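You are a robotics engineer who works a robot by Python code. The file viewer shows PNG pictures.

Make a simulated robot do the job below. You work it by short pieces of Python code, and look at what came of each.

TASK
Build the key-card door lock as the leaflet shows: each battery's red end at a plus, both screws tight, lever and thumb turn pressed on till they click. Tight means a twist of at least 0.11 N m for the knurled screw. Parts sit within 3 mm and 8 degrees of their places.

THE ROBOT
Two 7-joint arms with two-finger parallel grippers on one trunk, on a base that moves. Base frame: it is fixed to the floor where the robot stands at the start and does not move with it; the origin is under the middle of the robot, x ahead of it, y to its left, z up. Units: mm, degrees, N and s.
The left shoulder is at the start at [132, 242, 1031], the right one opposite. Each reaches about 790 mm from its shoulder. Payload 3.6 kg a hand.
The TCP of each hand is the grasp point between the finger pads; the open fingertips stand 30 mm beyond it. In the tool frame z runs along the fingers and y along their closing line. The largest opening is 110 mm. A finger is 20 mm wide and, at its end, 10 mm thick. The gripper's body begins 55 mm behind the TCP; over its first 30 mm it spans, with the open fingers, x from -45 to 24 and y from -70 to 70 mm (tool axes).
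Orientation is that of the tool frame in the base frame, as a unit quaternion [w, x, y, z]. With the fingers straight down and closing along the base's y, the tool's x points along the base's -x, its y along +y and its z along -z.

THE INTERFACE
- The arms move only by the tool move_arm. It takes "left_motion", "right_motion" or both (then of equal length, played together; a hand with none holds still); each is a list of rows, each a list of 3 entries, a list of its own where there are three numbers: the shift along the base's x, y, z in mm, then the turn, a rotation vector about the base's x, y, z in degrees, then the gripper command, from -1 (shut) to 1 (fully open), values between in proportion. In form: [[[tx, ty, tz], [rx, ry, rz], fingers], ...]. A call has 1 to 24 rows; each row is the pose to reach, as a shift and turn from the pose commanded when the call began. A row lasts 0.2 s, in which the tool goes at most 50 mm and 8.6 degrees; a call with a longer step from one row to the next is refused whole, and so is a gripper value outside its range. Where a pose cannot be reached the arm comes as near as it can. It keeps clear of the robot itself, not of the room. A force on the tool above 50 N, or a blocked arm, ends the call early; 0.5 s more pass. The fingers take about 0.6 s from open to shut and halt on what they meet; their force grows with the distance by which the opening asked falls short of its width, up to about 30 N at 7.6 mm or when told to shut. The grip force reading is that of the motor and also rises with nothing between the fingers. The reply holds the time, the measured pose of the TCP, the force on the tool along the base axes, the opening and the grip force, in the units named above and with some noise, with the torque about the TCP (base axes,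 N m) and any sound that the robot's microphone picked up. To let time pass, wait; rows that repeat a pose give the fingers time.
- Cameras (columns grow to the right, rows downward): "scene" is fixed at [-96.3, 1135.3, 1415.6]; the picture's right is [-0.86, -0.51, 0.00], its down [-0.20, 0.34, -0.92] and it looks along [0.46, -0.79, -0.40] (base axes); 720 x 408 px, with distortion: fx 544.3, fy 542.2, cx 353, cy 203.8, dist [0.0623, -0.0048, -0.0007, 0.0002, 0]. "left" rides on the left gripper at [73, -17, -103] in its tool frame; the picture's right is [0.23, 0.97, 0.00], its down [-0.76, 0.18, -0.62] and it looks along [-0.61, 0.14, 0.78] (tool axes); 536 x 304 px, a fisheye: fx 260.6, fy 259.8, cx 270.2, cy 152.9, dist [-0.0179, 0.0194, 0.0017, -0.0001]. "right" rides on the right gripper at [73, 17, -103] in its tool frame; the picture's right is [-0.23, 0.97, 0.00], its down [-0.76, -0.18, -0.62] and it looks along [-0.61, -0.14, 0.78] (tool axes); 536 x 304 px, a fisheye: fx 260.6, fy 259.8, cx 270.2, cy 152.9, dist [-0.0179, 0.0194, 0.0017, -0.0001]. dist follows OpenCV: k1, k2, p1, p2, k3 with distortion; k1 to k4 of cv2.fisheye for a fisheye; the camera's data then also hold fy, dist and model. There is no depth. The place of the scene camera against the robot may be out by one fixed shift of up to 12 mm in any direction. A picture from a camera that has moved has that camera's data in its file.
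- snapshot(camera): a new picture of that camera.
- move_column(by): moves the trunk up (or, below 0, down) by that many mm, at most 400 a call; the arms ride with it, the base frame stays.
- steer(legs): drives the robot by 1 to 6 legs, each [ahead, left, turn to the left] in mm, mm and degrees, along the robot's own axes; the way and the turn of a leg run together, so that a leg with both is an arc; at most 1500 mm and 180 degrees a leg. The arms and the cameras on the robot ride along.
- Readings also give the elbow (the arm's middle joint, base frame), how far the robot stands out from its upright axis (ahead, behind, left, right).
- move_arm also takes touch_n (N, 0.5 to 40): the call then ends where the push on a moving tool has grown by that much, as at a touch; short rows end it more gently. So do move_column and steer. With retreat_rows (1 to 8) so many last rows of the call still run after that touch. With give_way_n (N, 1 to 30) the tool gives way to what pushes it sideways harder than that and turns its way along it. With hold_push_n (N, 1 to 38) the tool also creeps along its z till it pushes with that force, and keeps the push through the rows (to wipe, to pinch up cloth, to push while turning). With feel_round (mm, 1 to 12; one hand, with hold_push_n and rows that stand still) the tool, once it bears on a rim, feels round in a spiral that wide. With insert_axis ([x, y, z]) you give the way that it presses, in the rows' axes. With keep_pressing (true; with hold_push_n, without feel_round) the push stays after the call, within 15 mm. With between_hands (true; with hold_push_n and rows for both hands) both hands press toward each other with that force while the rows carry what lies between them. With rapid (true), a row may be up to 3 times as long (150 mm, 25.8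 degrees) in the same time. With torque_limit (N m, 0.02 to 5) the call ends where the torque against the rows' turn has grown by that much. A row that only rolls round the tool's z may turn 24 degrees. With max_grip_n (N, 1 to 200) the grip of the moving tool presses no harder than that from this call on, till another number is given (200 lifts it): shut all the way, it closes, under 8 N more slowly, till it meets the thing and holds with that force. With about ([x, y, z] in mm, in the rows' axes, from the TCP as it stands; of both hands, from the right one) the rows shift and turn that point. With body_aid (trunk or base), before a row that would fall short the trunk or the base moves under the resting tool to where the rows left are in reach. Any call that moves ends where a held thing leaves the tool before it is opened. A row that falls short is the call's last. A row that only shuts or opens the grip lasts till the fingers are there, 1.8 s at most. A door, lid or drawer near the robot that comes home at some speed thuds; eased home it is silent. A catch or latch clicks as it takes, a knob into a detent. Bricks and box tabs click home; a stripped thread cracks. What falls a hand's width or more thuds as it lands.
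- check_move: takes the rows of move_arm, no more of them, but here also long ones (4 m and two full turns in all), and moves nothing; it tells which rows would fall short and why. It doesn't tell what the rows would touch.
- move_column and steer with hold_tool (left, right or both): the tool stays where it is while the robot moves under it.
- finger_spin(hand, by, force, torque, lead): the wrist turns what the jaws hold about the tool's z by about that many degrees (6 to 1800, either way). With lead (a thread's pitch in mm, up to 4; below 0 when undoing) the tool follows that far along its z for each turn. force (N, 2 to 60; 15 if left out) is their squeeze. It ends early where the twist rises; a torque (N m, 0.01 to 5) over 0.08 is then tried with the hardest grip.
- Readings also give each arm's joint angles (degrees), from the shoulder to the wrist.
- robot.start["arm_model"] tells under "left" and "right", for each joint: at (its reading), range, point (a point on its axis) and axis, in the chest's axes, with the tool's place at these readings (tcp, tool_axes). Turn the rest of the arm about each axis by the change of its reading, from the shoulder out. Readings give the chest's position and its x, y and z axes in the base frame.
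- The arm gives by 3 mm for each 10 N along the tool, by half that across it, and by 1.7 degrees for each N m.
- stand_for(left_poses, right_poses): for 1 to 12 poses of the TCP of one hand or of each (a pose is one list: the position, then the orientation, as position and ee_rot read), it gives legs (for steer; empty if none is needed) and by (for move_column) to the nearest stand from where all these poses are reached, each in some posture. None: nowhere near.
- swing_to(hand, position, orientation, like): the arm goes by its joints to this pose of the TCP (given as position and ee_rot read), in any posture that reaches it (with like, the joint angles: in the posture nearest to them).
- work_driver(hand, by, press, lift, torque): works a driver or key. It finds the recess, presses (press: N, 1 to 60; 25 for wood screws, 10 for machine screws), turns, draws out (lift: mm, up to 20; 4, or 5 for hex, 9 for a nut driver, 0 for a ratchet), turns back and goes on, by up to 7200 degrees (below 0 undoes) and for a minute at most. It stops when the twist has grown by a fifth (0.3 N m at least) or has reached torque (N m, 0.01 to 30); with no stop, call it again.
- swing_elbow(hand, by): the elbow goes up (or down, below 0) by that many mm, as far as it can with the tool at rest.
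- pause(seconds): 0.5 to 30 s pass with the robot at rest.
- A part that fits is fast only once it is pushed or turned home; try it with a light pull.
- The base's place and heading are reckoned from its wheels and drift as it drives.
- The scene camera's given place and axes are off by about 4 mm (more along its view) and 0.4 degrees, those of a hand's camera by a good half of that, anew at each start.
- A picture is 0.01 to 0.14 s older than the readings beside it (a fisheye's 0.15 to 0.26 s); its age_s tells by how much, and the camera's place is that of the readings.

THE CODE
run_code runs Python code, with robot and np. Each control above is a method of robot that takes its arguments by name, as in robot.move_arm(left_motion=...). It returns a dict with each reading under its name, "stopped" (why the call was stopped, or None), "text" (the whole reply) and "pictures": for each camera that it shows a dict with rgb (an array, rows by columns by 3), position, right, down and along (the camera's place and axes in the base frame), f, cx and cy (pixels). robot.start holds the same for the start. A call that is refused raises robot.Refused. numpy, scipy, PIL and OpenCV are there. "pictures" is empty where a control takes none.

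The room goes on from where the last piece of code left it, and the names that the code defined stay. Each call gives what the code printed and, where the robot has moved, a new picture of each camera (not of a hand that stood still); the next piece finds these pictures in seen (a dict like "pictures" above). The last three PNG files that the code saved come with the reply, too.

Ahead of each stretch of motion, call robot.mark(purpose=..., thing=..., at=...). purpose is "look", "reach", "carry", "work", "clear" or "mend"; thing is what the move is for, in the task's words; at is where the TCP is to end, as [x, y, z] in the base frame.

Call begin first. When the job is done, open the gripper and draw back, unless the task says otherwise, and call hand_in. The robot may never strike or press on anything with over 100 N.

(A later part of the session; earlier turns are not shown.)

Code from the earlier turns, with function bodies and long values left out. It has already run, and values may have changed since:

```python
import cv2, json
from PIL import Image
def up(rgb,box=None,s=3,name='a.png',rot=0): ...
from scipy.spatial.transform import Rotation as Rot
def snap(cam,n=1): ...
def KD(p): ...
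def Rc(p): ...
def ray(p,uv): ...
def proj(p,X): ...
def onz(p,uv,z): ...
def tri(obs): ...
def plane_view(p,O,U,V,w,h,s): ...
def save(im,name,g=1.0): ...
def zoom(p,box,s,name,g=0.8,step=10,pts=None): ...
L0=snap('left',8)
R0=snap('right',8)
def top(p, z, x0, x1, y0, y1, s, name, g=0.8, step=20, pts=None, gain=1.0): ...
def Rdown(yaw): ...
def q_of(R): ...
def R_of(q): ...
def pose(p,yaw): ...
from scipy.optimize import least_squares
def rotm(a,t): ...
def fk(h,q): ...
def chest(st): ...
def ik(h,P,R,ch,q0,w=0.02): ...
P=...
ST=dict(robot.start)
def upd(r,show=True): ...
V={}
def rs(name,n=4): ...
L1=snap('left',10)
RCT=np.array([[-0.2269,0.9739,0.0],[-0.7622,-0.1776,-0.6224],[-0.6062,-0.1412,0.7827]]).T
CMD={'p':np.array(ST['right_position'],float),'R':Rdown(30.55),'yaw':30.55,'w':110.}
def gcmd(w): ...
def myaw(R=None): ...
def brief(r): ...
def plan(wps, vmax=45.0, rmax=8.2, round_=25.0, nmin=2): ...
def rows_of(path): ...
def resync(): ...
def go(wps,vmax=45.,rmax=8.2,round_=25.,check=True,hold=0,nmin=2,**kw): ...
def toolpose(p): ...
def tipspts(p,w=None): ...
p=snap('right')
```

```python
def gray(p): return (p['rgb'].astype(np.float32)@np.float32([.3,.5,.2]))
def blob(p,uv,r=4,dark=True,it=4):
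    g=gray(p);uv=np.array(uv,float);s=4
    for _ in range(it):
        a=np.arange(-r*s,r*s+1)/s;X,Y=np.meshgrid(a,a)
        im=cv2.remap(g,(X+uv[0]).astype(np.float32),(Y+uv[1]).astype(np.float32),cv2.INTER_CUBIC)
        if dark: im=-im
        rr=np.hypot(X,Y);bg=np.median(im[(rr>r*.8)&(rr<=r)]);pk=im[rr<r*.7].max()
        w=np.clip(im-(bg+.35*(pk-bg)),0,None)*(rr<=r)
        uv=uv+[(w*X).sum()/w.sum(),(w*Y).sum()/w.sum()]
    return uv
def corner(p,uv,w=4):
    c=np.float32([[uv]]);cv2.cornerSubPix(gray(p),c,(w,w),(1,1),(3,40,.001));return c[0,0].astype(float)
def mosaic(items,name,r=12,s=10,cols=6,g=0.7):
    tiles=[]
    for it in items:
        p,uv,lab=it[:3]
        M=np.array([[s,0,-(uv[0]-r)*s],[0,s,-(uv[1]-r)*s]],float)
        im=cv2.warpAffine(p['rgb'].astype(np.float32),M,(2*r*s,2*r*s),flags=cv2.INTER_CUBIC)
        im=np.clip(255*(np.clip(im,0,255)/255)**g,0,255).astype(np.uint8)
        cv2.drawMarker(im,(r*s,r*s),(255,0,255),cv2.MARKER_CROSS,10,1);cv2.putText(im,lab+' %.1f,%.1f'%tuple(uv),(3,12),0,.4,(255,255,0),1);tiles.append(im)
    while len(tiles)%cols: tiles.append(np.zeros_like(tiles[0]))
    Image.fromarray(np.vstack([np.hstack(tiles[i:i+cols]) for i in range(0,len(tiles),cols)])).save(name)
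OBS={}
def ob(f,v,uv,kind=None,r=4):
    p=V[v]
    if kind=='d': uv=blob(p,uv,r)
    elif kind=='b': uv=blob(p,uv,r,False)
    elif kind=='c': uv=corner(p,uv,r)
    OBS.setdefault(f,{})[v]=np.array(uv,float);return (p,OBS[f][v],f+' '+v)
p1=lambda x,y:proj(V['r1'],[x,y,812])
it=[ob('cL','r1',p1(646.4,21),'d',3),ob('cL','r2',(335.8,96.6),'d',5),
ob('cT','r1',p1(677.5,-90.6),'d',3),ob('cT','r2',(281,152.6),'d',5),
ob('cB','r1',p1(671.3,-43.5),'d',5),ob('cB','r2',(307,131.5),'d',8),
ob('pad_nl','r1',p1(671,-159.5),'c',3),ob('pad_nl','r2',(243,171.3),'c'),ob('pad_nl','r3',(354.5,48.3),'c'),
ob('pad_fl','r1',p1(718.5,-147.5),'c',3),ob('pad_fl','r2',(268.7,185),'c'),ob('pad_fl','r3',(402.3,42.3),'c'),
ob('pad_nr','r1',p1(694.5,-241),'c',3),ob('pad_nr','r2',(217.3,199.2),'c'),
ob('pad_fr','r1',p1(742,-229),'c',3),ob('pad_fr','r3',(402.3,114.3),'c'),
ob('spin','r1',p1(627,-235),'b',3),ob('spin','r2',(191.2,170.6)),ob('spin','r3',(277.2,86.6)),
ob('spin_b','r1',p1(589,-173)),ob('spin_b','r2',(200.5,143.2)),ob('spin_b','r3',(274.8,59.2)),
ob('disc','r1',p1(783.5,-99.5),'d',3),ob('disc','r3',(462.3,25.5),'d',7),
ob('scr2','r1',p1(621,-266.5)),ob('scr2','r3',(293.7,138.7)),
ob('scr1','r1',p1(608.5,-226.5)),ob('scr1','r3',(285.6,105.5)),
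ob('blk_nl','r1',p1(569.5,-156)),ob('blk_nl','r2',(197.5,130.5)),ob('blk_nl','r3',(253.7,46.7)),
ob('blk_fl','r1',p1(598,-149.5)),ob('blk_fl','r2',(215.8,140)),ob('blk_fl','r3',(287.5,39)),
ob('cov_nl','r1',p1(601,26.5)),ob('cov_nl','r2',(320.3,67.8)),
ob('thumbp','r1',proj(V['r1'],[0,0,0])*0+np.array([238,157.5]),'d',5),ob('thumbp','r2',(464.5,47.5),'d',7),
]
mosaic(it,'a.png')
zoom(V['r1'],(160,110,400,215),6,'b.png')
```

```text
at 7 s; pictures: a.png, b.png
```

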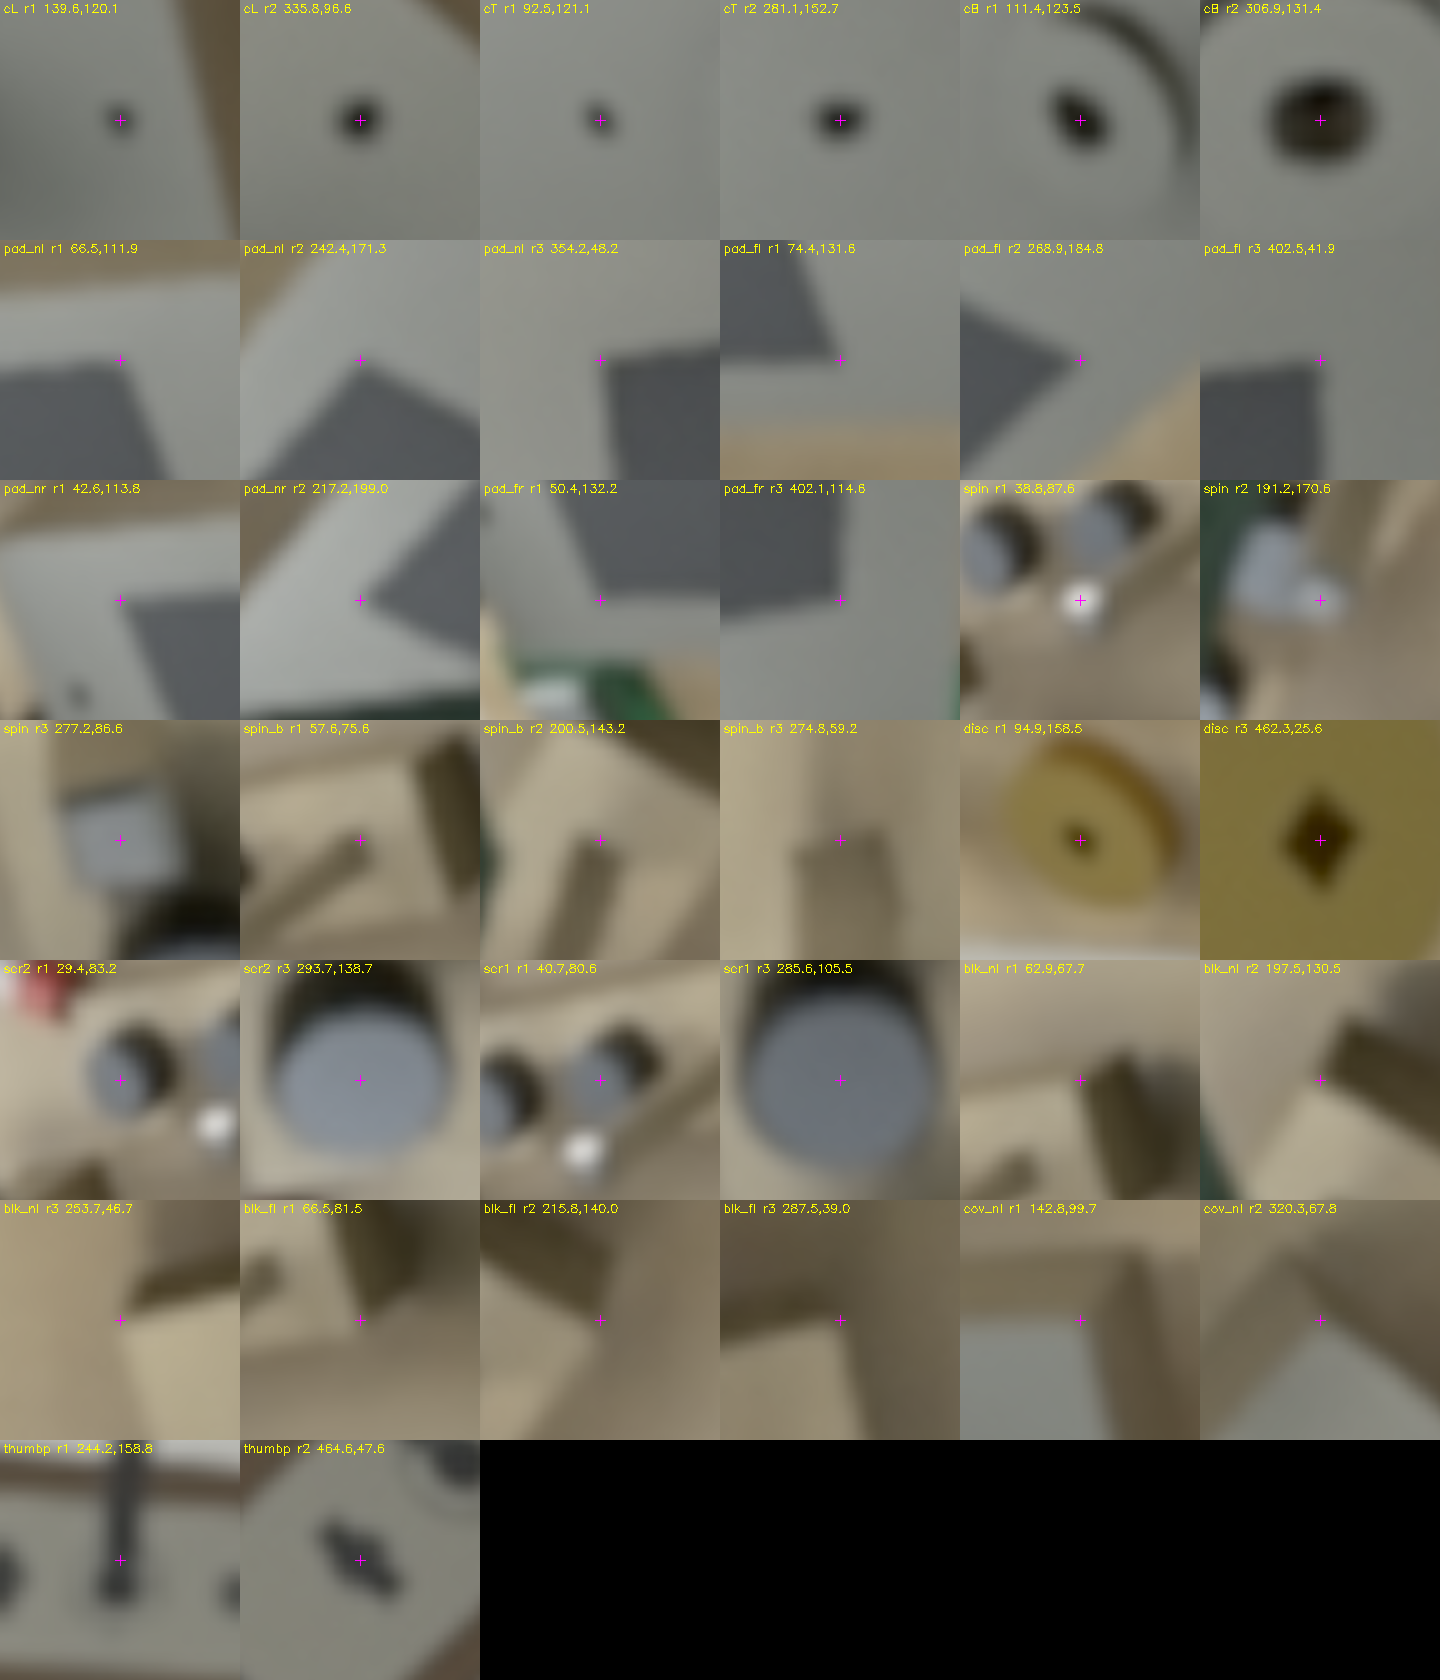

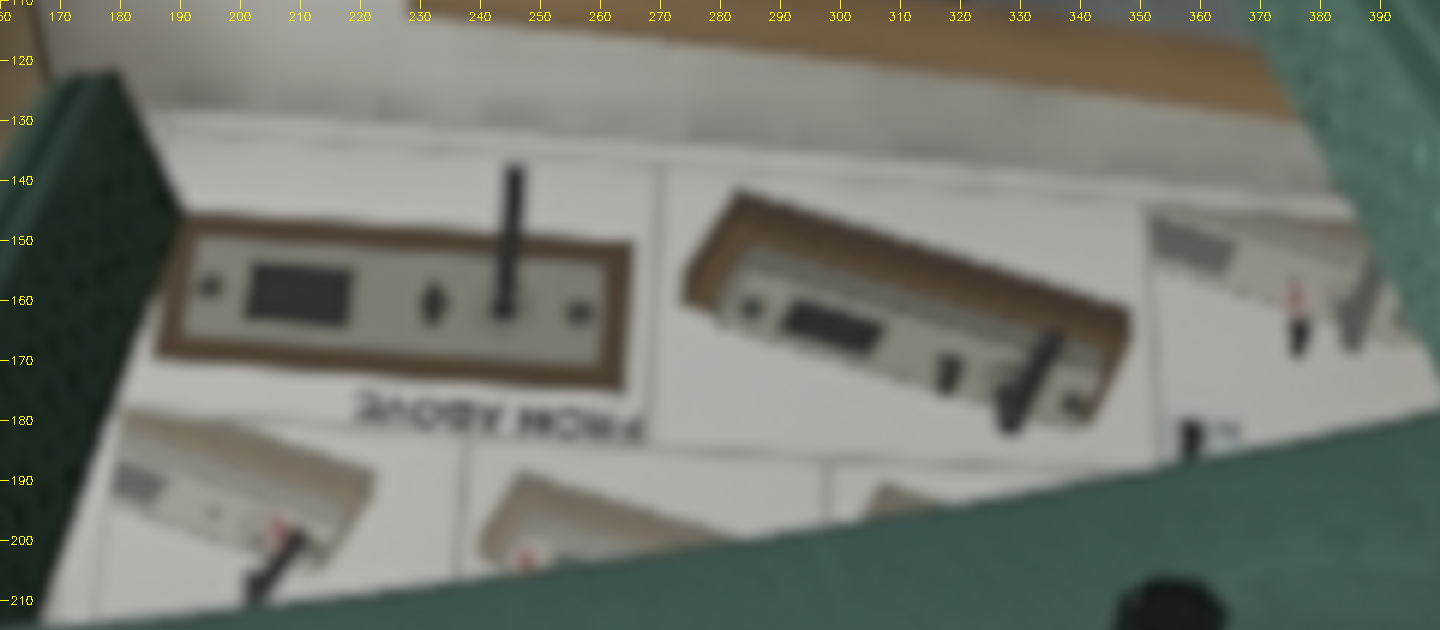

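```python
ob('thumbp','r1',(232.3,160.6),'d',4.5);ob('lsR','r1',(195,157.7),'d',3);ob('lsR','r2',(428.7,80.6),'d',4.5);ob('lsL','r1',(256.6,162),'d',3);ob('lsL','r2',(485.6,27.3),'d',4.5)
del OBS['spin_b']['r1'];OBS['scr1']['r1']+=[-.4,.2]
FING=[(69.5,1,1,(331,88.3)),(69.5,1,-1,(209.5,114.2)),(69.5,-1,-1,(219.7,139)),(109.9,1,1,(365.2,83)),(109.9,1,-1,(179.5,121.7)),(109.9,-1,-1,(190.7,145))]
for k in V:
    if 'raw' not in V[k]: V[k]['raw']=toolpose(V[k])
def prior_pose(p):
    t,R=p['raw'];R2=R_of(p['q']);R1=Rot.from_matrix(R)
    return (t+p['tcp'])/2,(Rot.from_rotvec((R2*R1.inv()).as_rotvec()*.45)*R1).as_matrix()
MOUNT=np.zeros(6)
def setcam(p,t,R,m=None):
    m=MOUNT if m is None else m
    Rcam=R@Rot.from_rotvec(np.radians(m[3:])).as_matrix()@RCT
    p['position']=t+R@(np.array([73,17,-103.])+m[:3]);p['right'],p['down'],p['along']=Rcam.T;p['t']=t;p['R']=R;return p
def toolcam(m=None):
    p={k:V['r1'][k] for k in ('f','fy','cx','cy','dist','model')};return setcam(p,np.zeros(3),np.eye(3),m)
def rs(name,n=4):
    p=snap('right',n);p['tcp']=np.array(ST['right_position']);p['q']=ST['right_ee_rot'];p['w']=ST['right_grip_width'];p['raw']=toolpose(p);p['cmd']=(CMD['p'].copy(),CMD['yaw'])
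    setcam(p,*prior_pose(p));V[name]=p;print(name,'pose',p['t'].round(2),np.round(myaw(Rot.from_matrix(p['R'])),2),'cmd',CMD['p'].round(2),round(CMD['yaw'],2));return p
X={}
def BA(usef=True,show=True):
    global MOUNT,FP
    fs=[f for f in OBS if len(OBS[f])>1];vs=sorted({v for f in fs for v in OBS[f]})
    pri={v:prior_pose(V[v]) for v in vs}
    for v in vs: setcam(V[v],*pri[v])
    X0=np.array([tri([(V[v],uv) for v,uv in OBS[f].items()])[0] for f in fs])
    idx={v:[i for i,f in enumerate(fs) if v in OBS[f]] for v in vs};uvs={v:np.array([OBS[fs[i]][v] for i in idx[v]]) for v in vs}
    def fun(x):
        m=x[:6];fp=x[6:9];d=x[9:9+6*len(vs)].reshape(-1,6);Xs=x[9+6*len(vs):].reshape(-1,3)
        res=[m[:3]/2.5,m[3:]/.25,(fp-[1,10,30])/[2,1,1],(d[:,:3]/.5).ravel(),(d[:,3:]/.08).ravel()]
        if usef:
            tc=toolcam(m);res.append((proj(tc,[[a*fp[1],b*(w/2+fp[0]),fp[2]] for w,a,b,_ in FING])-np.array([f[3] for f in FING])).ravel()/.5)
        for j,v in enumerate(vs):
            setcam(V[v],pri[v][0]+d[j,:3],Rot.from_rotvec(np.radians(d[j,3:])).as_matrix()@pri[v][1],m)
            res.append((proj(V[v],Xs[idx[v]])-uvs[v]).ravel()/.3)
        return np.concatenate(res)
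    s=least_squares(fun,np.r_[MOUNT,1,10,30,np.zeros(6*len(vs)),X0.ravel()],loss='soft_l1',f_scale=2)
    fun(s.x);MOUNT=s.x[:6].copy();FP=s.x[6:9];sd=np.sqrt(np.diag(np.linalg.inv(s.jac.T@s.jac)))
    print('mount',MOUNT.round(2),'+-',sd[:6].round(2),'fing',FP.round(2),'cost',round(s.cost,1),len(s.fun)-len(s.x))
    Xs=s.x[9+6*len(vs):].reshape(-1,3);sdx=sd[9+6*len(vs):].reshape(-1,3)
    for v in V:
        if v not in vs: setcam(V[v],*prior_pose(V[v]))
    for i,f in enumerate(fs):
        X[f]=Xs[i].copy();e=max(np.linalg.norm(proj(V[v],Xs[i])-uv) for v,uv in OBS[f].items())
        if show is True or (show and f in show) or e>.9: print('  ',f,Xs[i].round(2),sdx[i].round(1),'n',len(OBS[f]),'maxres',round(e,2))
    for j,v in enumerate(vs):
        if show is True or (show and v in show): print('  ',v,V[v]['t'].round(2),s.x[9+6*j:15+6*j].round(2))
BA(False,False);BA()
```

```text
mount [ 1.03  0.48  0.05  0.23 -0.17 -0.08] +- [1.32 1.76 2.5  0.13 0.16 0.23] fing [ 1. 10. 30.] cost 28.1 28
   spin [ 583.67 -163.99  879.82] [1.8 1.5 3.2] n 3 maxres 1.31
mount [ 1.06 -0.42  2.66  0.16 -0.21  0.11] +- [0.84 0.36 1.37 0.11 0.15 0.15] fing [ 0.81  9.33 29.63] cost 31.0 40
   cL [631.32  27.89 833.07] [1.6 1.  2.9] n 2 maxres 0.13
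   cT [659.18 -76.85 834.09] [2.5 2.  3.8] n 2 maxres 0.17
   cB [645.67 -26.39 843.63] [2.  1.4 3.2] n 2 maxres 0.17
   pad_nl [ 650.12 -139.94  837.23] [0.9 1.1 2.2] n 3 maxres 0.26
   pad_fl [ 695.81 -127.11  837.34] [1.2 1.2 2.2] n 3 maxres 0.29
   pad_nr [ 666.21 -208.86  843.07] [5.  6.5 6.6] n 2 maxres 0.42
   pad_fr [ 718.39 -204.45  835.74] [2.1 2.  3. ] n 2 maxres 0.08
   spin [ 582.61 -164.17  877.68] [0.6 1.2 2. ] n 3 maxres 1.32
   spin_b [ 581.33 -159.83  824.3 ] [0.6 1.1 2.3] n 2 maxres 0.35
   disc [776.57 -97.65 818.41] [1.8 1.3 2.4] n 2 maxres 0.24
   scr2 [ 604.15 -240.86  835.81] [0.8 1.9 2.5] n 2 maxres 0.42
   scr1 [ 593.05 -201.88  836.68] [0.7 1.4 2.3] n 2 maxres 0.27
   blk_nl [ 562.51 -147.47  824.81] [0.6 1.  2. ] n 3 maxres 0.67
   blk_fl [ 592.03 -140.24  822.34] [0.7 1.  2.1] n 3 maxres 0.73
   cov_nl [589.08  32.68 831.7 ] [1.3 0.9 2.8] n 2 maxres 0.16
   thumbp [658.48 207.04 849.1 ] [1.9 0.9 2.6] n 2 maxres 0.22
   lsR [672.05 141.21 849.1 ] [1.9 0.9 2.7] n 2 maxres 0.13
   lsL [648.09 248.42 850.47] [1.9 1.  2.6] n 2 maxres 0.37
   r1 [ 431.5   207.93 1091.24] [ 0.15 -0.26  0.39 -0.02 -0.02 -0.11]
   r2 [ 534.8     3.21 1014.22] [ 0.1   0.69 -0.28 -0.02 -0.01  0.19]
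   r3 [ 578.48 -160.64  955.35] [-0.26 -0.33 -0.1  -0.    0.   -0.  ]
at 7 s; pictures: none, as the robot has not moved
```

```python
OFF=V['r3']['t']-CMD['p'];print(OFF)
CMD['p']=CMD['p']+np.array([-1.0,-1.2,0.2])   # bookkeeping only: start reading was noisy
go([((582.5,-163.8,918),-75,36)]);p=rs('r4')
def fingpts(p): return np.array([p['t']+p['R']@np.array([a*FP[1],b*(p['w']/2+FP[0]),FP[2]]) for a in (1,-1) for b in (1,-1)])
zoom(p,(200,10,440,200),6.5,'a.png',pts=proj(p,np.vstack([fingpts(p)]+[X[f] for f in X])))
zoom(p,(400,0,536,200),6,'b.png',pts=proj(p,np.vstack([X[f] for f in X])))
```

```text
[-1.52293554 -1.63950847  0.34949752]
t 8.2 p [582.0, -164.0, 917.9] yaw,tilt [-7.505e+01 -2.000e-02  1.600e-01] F [0.7, 0.2, -0.3] M [-0.02, -0.01, 0.02] w 36.2 gf 0.0 stop None ["right joints allow a turn about the tool's z of: [310.0, -60.0]"]
    q [121.1, 108.9, -83.8, 119.1, -137.4, 138.5, -116.4] el [358.8, -324.0, 1013.2] chest [127.4, 175.7, 1036.0] []
r4 pose [ 582.48 -164.07  917.78] [-7.509e+01 -5.000e-02  1.000e-02] cmd [ 582.5 -163.8  918. ] -75.0
at 8 s; pictures: scene, right, a.png, b.png
```

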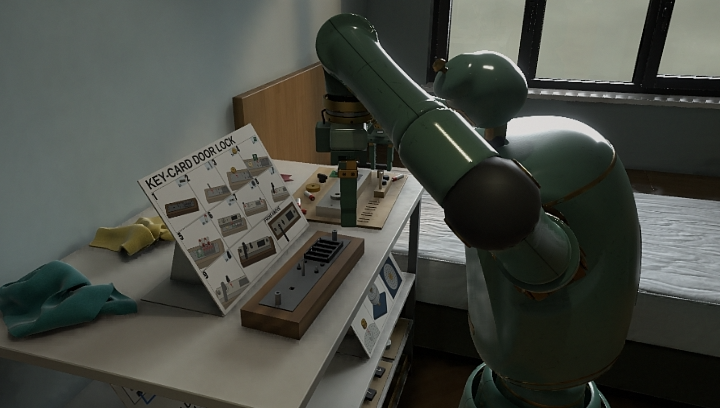

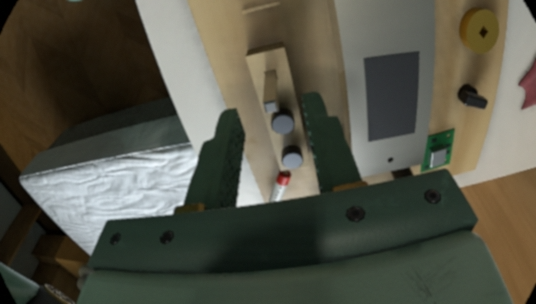

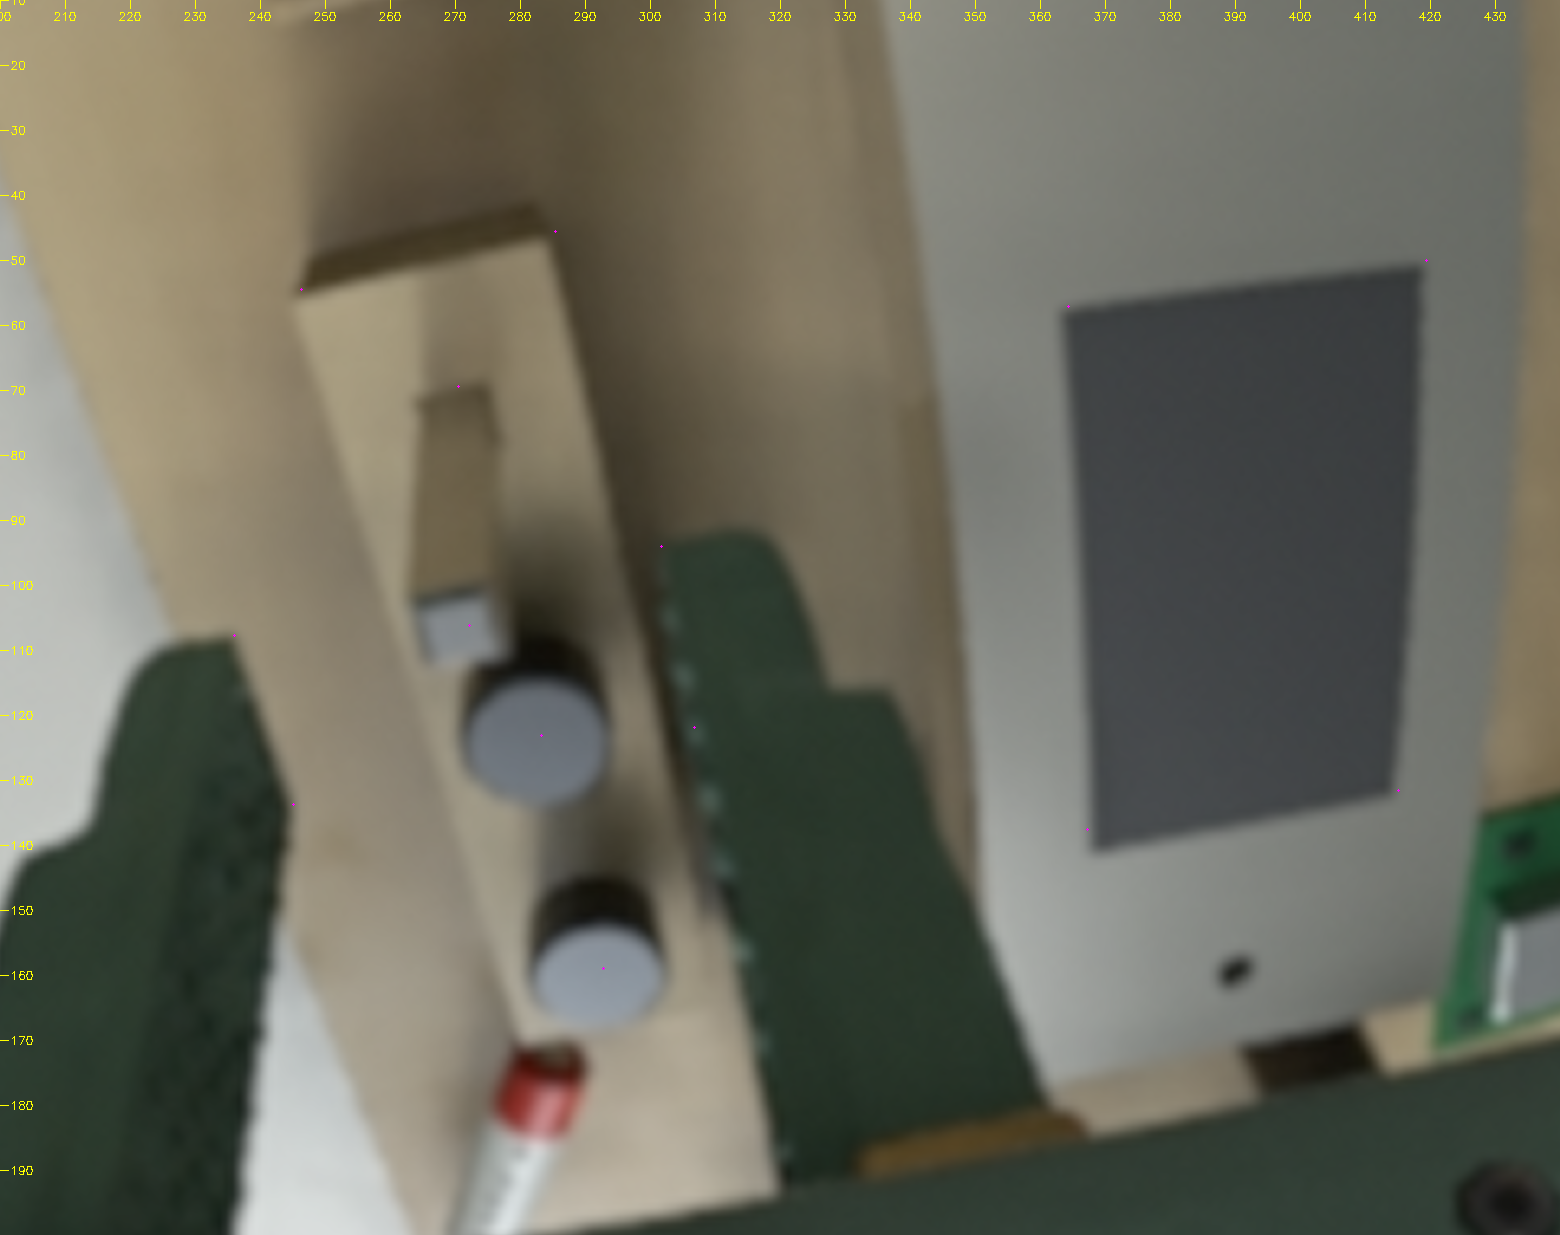

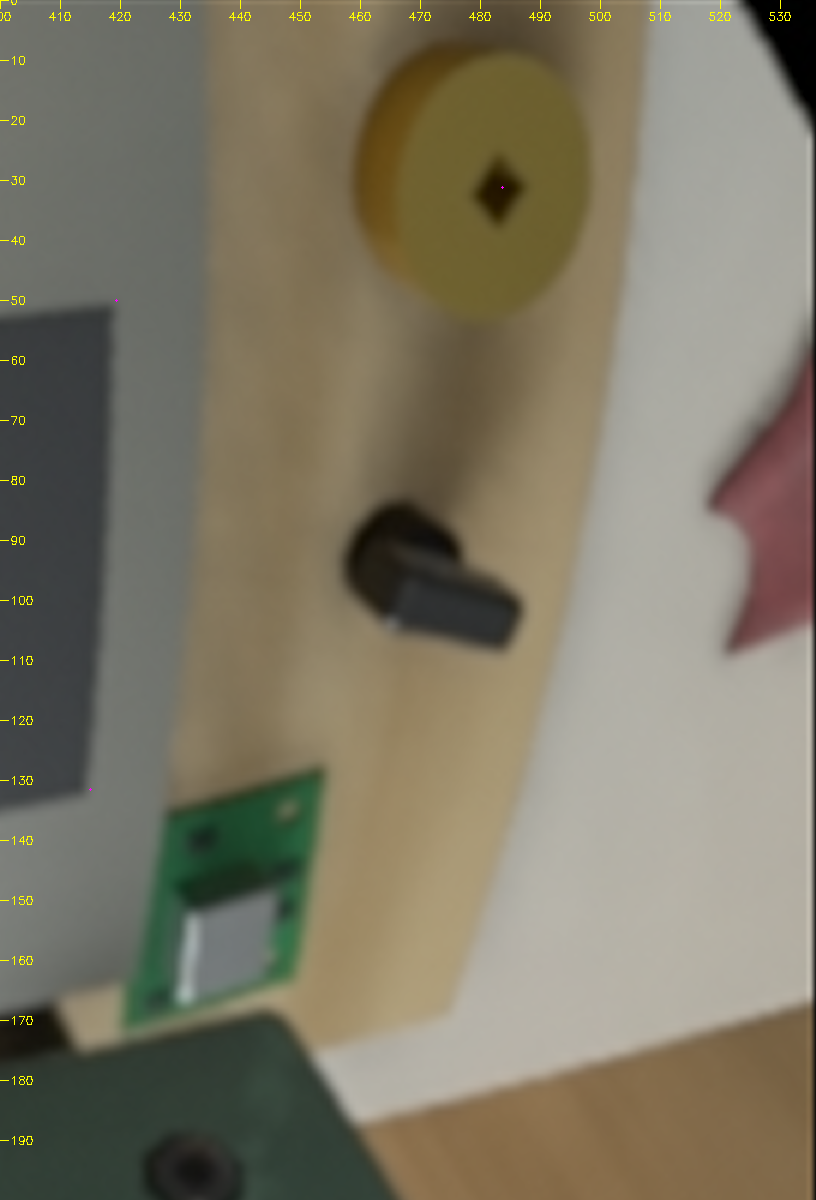

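```python
it=[ob('pad_nl','r4',(363.2,57.5),'c'),ob('pad_fl','r4',(419.2,50.5),'c'),ob('pad_fr','r4',(414.5,132),'c'),ob('pad_nr','r4',(368,141.2),'c'),
ob('spin','r4',(270.7,106.6)),ob('spin_b','r4',(269.4,70.3)),ob('scr1','r4',(282.4,124)),ob('scr2','r4',(292,159.8)),ob('blk_nl','r4',(245,56)),ob('blk_fl','r4',(284.6,46.3)),ob('disc','r4',(483,31.7),'d',8),ob('cR','r4',(390,159.2),'d',5),ob('cR','r1',p1(726,-264)*0+[38.5,123.4],'d',2.5),
ob('pcb_h1','r4',(448,135),'b',3.5),ob('pcb_h1','r3',(435.5,119.5),'b',3),ob('pcb_c1','r4',(454.3,127.5)),ob('pcb_c1','r3',(441,113.3))]
del OBS['spin']['r1']
FING+=[(36.2,1,1,(301.3,93.8)),(36.2,1,-1,(235.8,107.6)),(36.2,-1,-1,(245.2,133.8))]
mosaic(it,'a.png');BA()
p=V['r4'];top(p,X['spin'][2],570,595,-177,-152,24,'b.png',step=2)
```

```text
mount [ 1.22 -0.05  2.67  0.24 -0.27  0.22] +- [0.63 0.32 1.2  0.1  0.14 0.14] fing [ 0.83  9.37 29.62] cost 28.9 69
   cL [631.42  27.25 833.19] [1.5 0.8 2.7] n 2 maxres 0.07
   cT [659.17 -77.66 834.23] [2.4 1.9 3.6] n 2 maxres 0.08
   cB [645.63 -27.05 843.88] [1.9 1.2 3. ] n 2 maxres 0.09
   pad_nl [ 649.45 -140.27  838.13] [0.8 0.9 1.9] n 4 maxres 0.16
   pad_fl [ 694.98 -127.4   838.52] [1.  0.9 1.9] n 4 maxres 0.23
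   pad_nr [ 672.32 -218.47  835.  ] [1.6 2.2 2.9] n 3 maxres 0.47
   pad_fr [ 717.16 -204.69  836.71] [1.9 1.8 2.7] n 3 maxres 0.17
   spin [ 582.13 -163.38  879.47] [0.4 1.  1.8] n 3 maxres 0.32
   spin_b [ 580.86 -159.91  825.43] [0.5 0.9 2. ] n 3 maxres 0.35
   disc [775.58 -98.44 819.08] [1.6 1.  2. ] n 3 maxres 0.39
   scr2 [ 603.71 -241.61  835.83] [0.6 1.6 2.1] n 3 maxres 0.3
   scr1 [ 592.66 -202.48  836.71] [0.5 1.2 2. ] n 3 maxres 0.4
   blk_nl [ 562.02 -148.05  825.38] [0.5 0.8 1.7] n 4 maxres 0.82
   blk_fl [ 591.72 -140.5   822.95] [0.5 0.8 1.8] n 4 maxres 0.86
   cov_nl [589.26  32.11 831.62] [1.2 0.8 2.5] n 2 maxres 0.09
   thumbp [659.06 206.45 848.87] [1.7 0.8 2.3] n 2 maxres 0.16
   lsR [672.36 140.52 849.13] [1.7 0.8 2.4] n 2 maxres 0.11
   lsL [648.82 247.94 850.06] [1.8 1.  2.3] n 2 maxres 0.29
   cR [ 699.77 -235.78  839.5 ] [2.7 3.3 3.8] n 2 maxres 0.01
   pcb_h1 [ 790.7  -224.06  806.47] [5.5 3.7 6. ] n 2 maxres 0.0
   pcb_c1 [ 797.17 -214.53  804.86] [5.8 3.5 6.1] n 2 maxres 0.1
   r1 [ 431.4   207.91 1091.18] [ 0.04 -0.28  0.34 -0.01 -0.01 -0.14]
   r2 [ 534.82    3.05 1014.27] [ 0.13  0.52 -0.22 -0.03 -0.01  0.17]
   r3 [ 578.15 -160.84  955.4 ] [-0.59 -0.53 -0.05 -0.04  0.   -0.01]
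   r4 [ 582.84 -163.78  917.72] [ 0.36  0.29 -0.06  0.04 -0.    0.  ]
at 8 s; pictures: a.png, b.png
```

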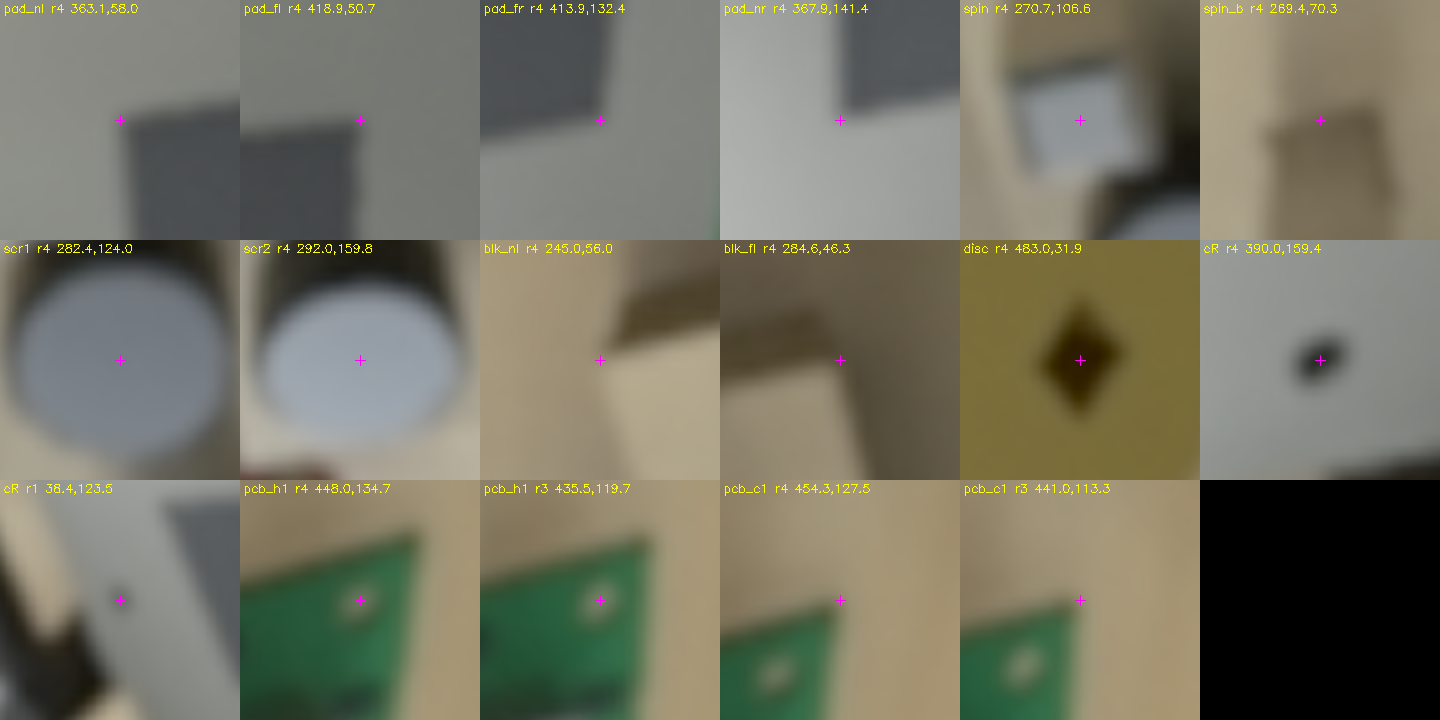

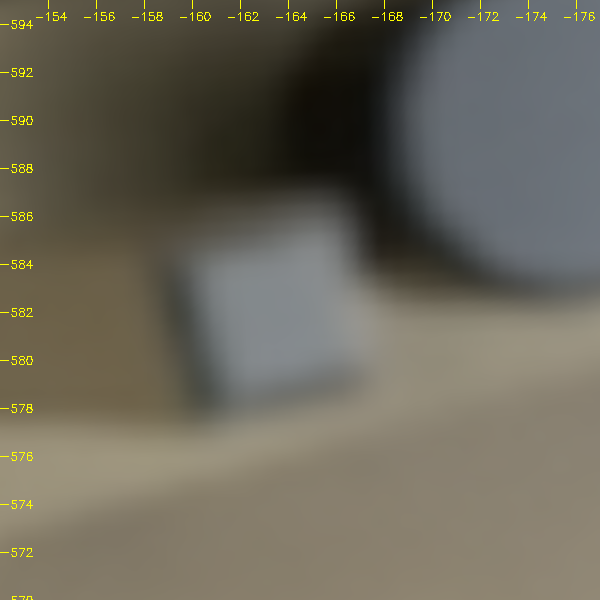

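```python
def grip(w,n=1,**kw):
    r=upd(robot.move_arm(right_motion=[[[0,0,0],[0,0,0],gcmd(w)]]*n,**kw),False);brief(r);CMD['w']=w;return r
go([((582.0,-163.5,888),-75,22)])
grip(0)
p=rs('r5');zoom(p,(200,40,350,200),7,'a.png',pts=proj(p,np.vstack([fingpts(p)]+[X[f] for f in X])))
```

```text
t 9.0 p [582.2, -163.6, 887.7] yaw,tilt [-7.505e+01 -3.200e-01 -4.000e-02] F [0.5, 0.1, 0.9] M [0.0, -0.03, 0.05] w 22.3 gf 0.0 stop None ["right joints allow a turn about the tool's z of: [300.0, -70.0]"]
    q [122.4, 110.4, -90.3, 120.4, -135.0, 130.6, -111.5] el [351.3, -323.2, 1008.7] chest [127.7, 175.9, 1035.9] []
t 9.5 p [582.7, -163.5, 888.2] yaw,tilt [-7.505e+01 -3.200e-01 -4.000e-02] F [-0.1, 0.1, 0.4] M [0.02, 0.03, -0.01] w 6.8 gf 29.9 stop None ["right joints allow a turn about the tool's z of: [300.0, -70.0]"]
    q [122.3, 110.3, -90.2, 120.3, -135.0, 130.7, -111.5] el [351.3, -323.2, 1008.7] chest [127.7, 176.0, 1035.9] ['right_mean force: [-0.13, 0.16, 0.05]']
r5 pose [ 583.11 -162.98  888.92] [-75.07  -0.21  -0.13] cmd [ 582.  -163.5  888. ] -75.0
at 10 s; pictures: scene, right, a.png
```

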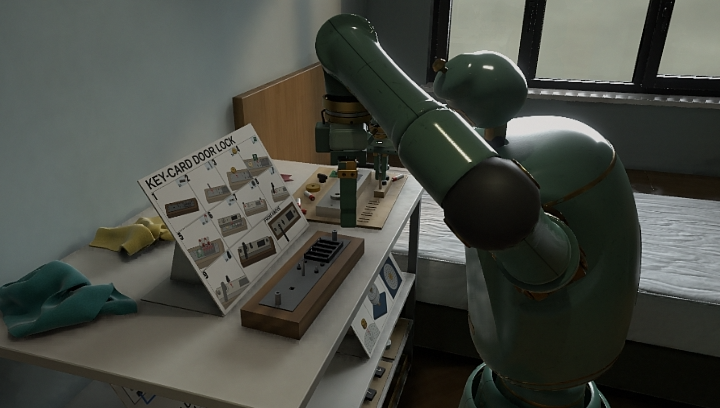

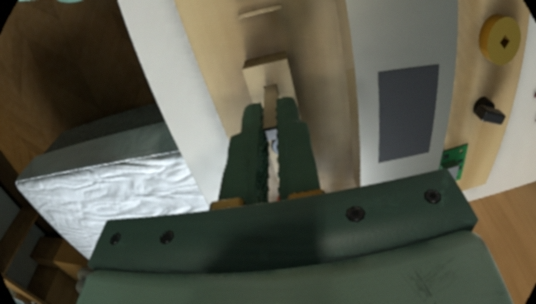

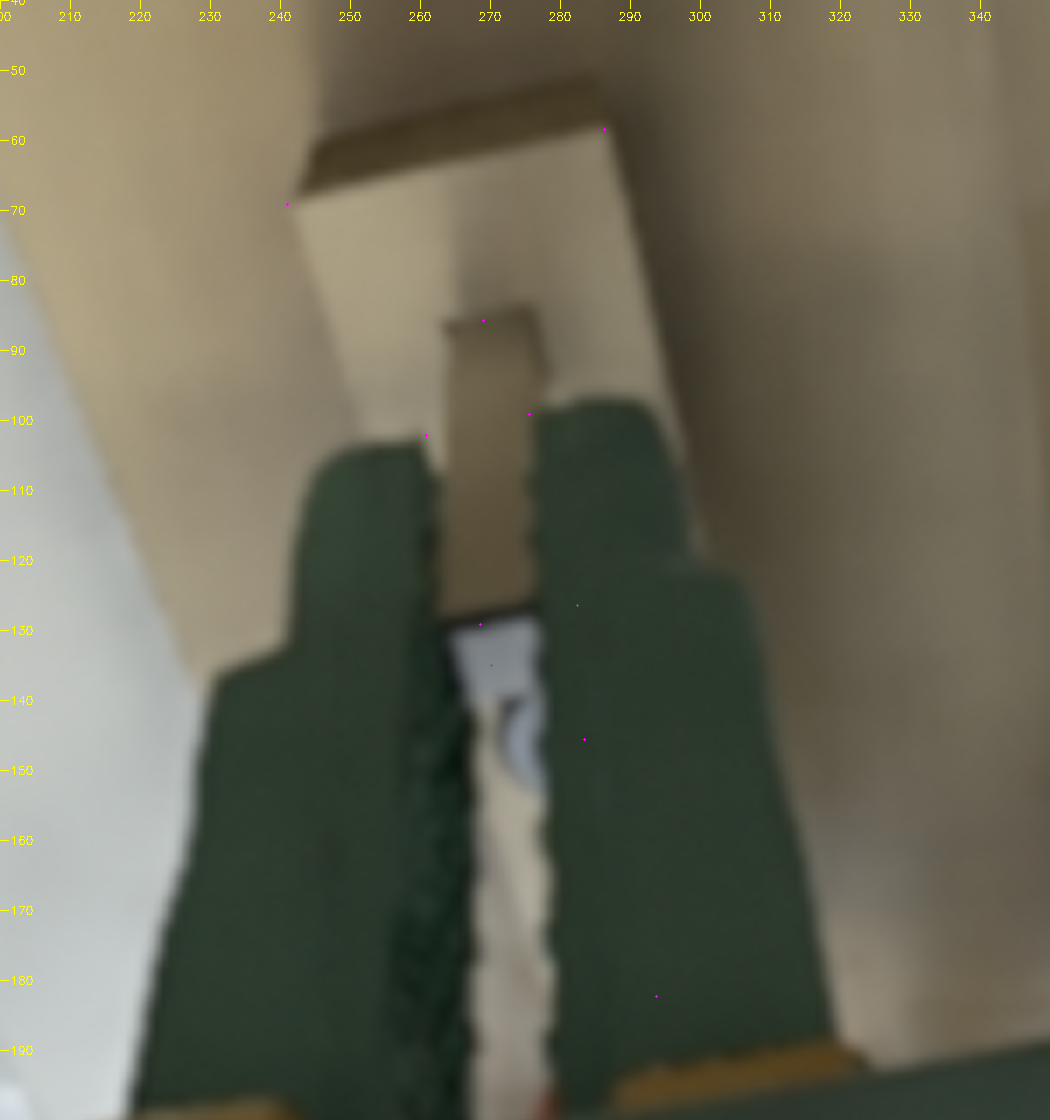

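```python
def prior_pose(p):
    t,R=p['raw'];R2=R_of(p['q']);R1=Rot.from_matrix(R)
    return .3*t+.7*p['tcp'],(Rot.from_rotvec((R2*R1.inv()).as_rotvec()*.5)*R1).as_matrix()
ob('spin','r5',(271,134.3));ob('spin_b','r5',(269.8,84.8));ob('blk_nl','r5',(241.8,69));ob('blk_fl','r5',(287,57.3))
for f in ['pad_nl','pad_fl','pad_fr','pad_nr']: ob(f,'r5',proj(V['r5'],X[f]),'c')
ob('disc','r5',proj(V['r5'],X['disc']),'d',8)
robot.mark(purpose='carry',thing='spindle',at=[470,416,905])
go([((582.0,-163.5,945),-75,0),((560,-60,970),-76,0),((455,280,970),-80,0)],round_=25);rs('r6')
go([((469,417,945),-80,0)]);rs('r7')
zoom(V['r6'],(200,0,480,190),5.5,'a.png');zoom(V['r7'],(170,0,450,200),5.5,'b.png')
```

```text
t 12.8 p [455.7, 279.8, 968.2] yaw,tilt [-79.86  -0.18   0.15] F [-0.6, -0.3, 0.1] M [0.01, -0.04, -0.05] w 6.8 gf 29.7 stop None ["right joints allow a turn about the tool's z of: [220.0, -150.0]"]
    q [115.4, 25.7, -73.4, 113.0, -124.9, 133.1, -28.4] el [574.2, 27.8, 1075.0] chest [127.7, 175.3, 1037.6] []
r6 pose [455.32 280.09 968.68] [-79.9   -0.19   0.08] cmd [455. 280. 970.] -80.0
t 14.2 p [469.0, 417.5, 945.3] yaw,tilt [-79.86  -0.18   0.15] F [0.4, 0.7, 0.2] M [0.0, 0.02, -0.01] w 6.8 gf 29.8 stop None ["right joints allow a turn about the tool's z of: [230.0, -140.0]"]
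    q [116.0, 4.1, -80.3, 80.6, -128.6, 126.2, -36.4] el [530.3, 140.3, 1077.1] chest [127.1, 175.5, 1035.6] []
r7 pose [469.05 417.73 945.21] [-79.94  -0.13   0.11] cmd [469. 417. 945.] -80.0
at 14 s; pictures: scene, right, a.png, b.png
```

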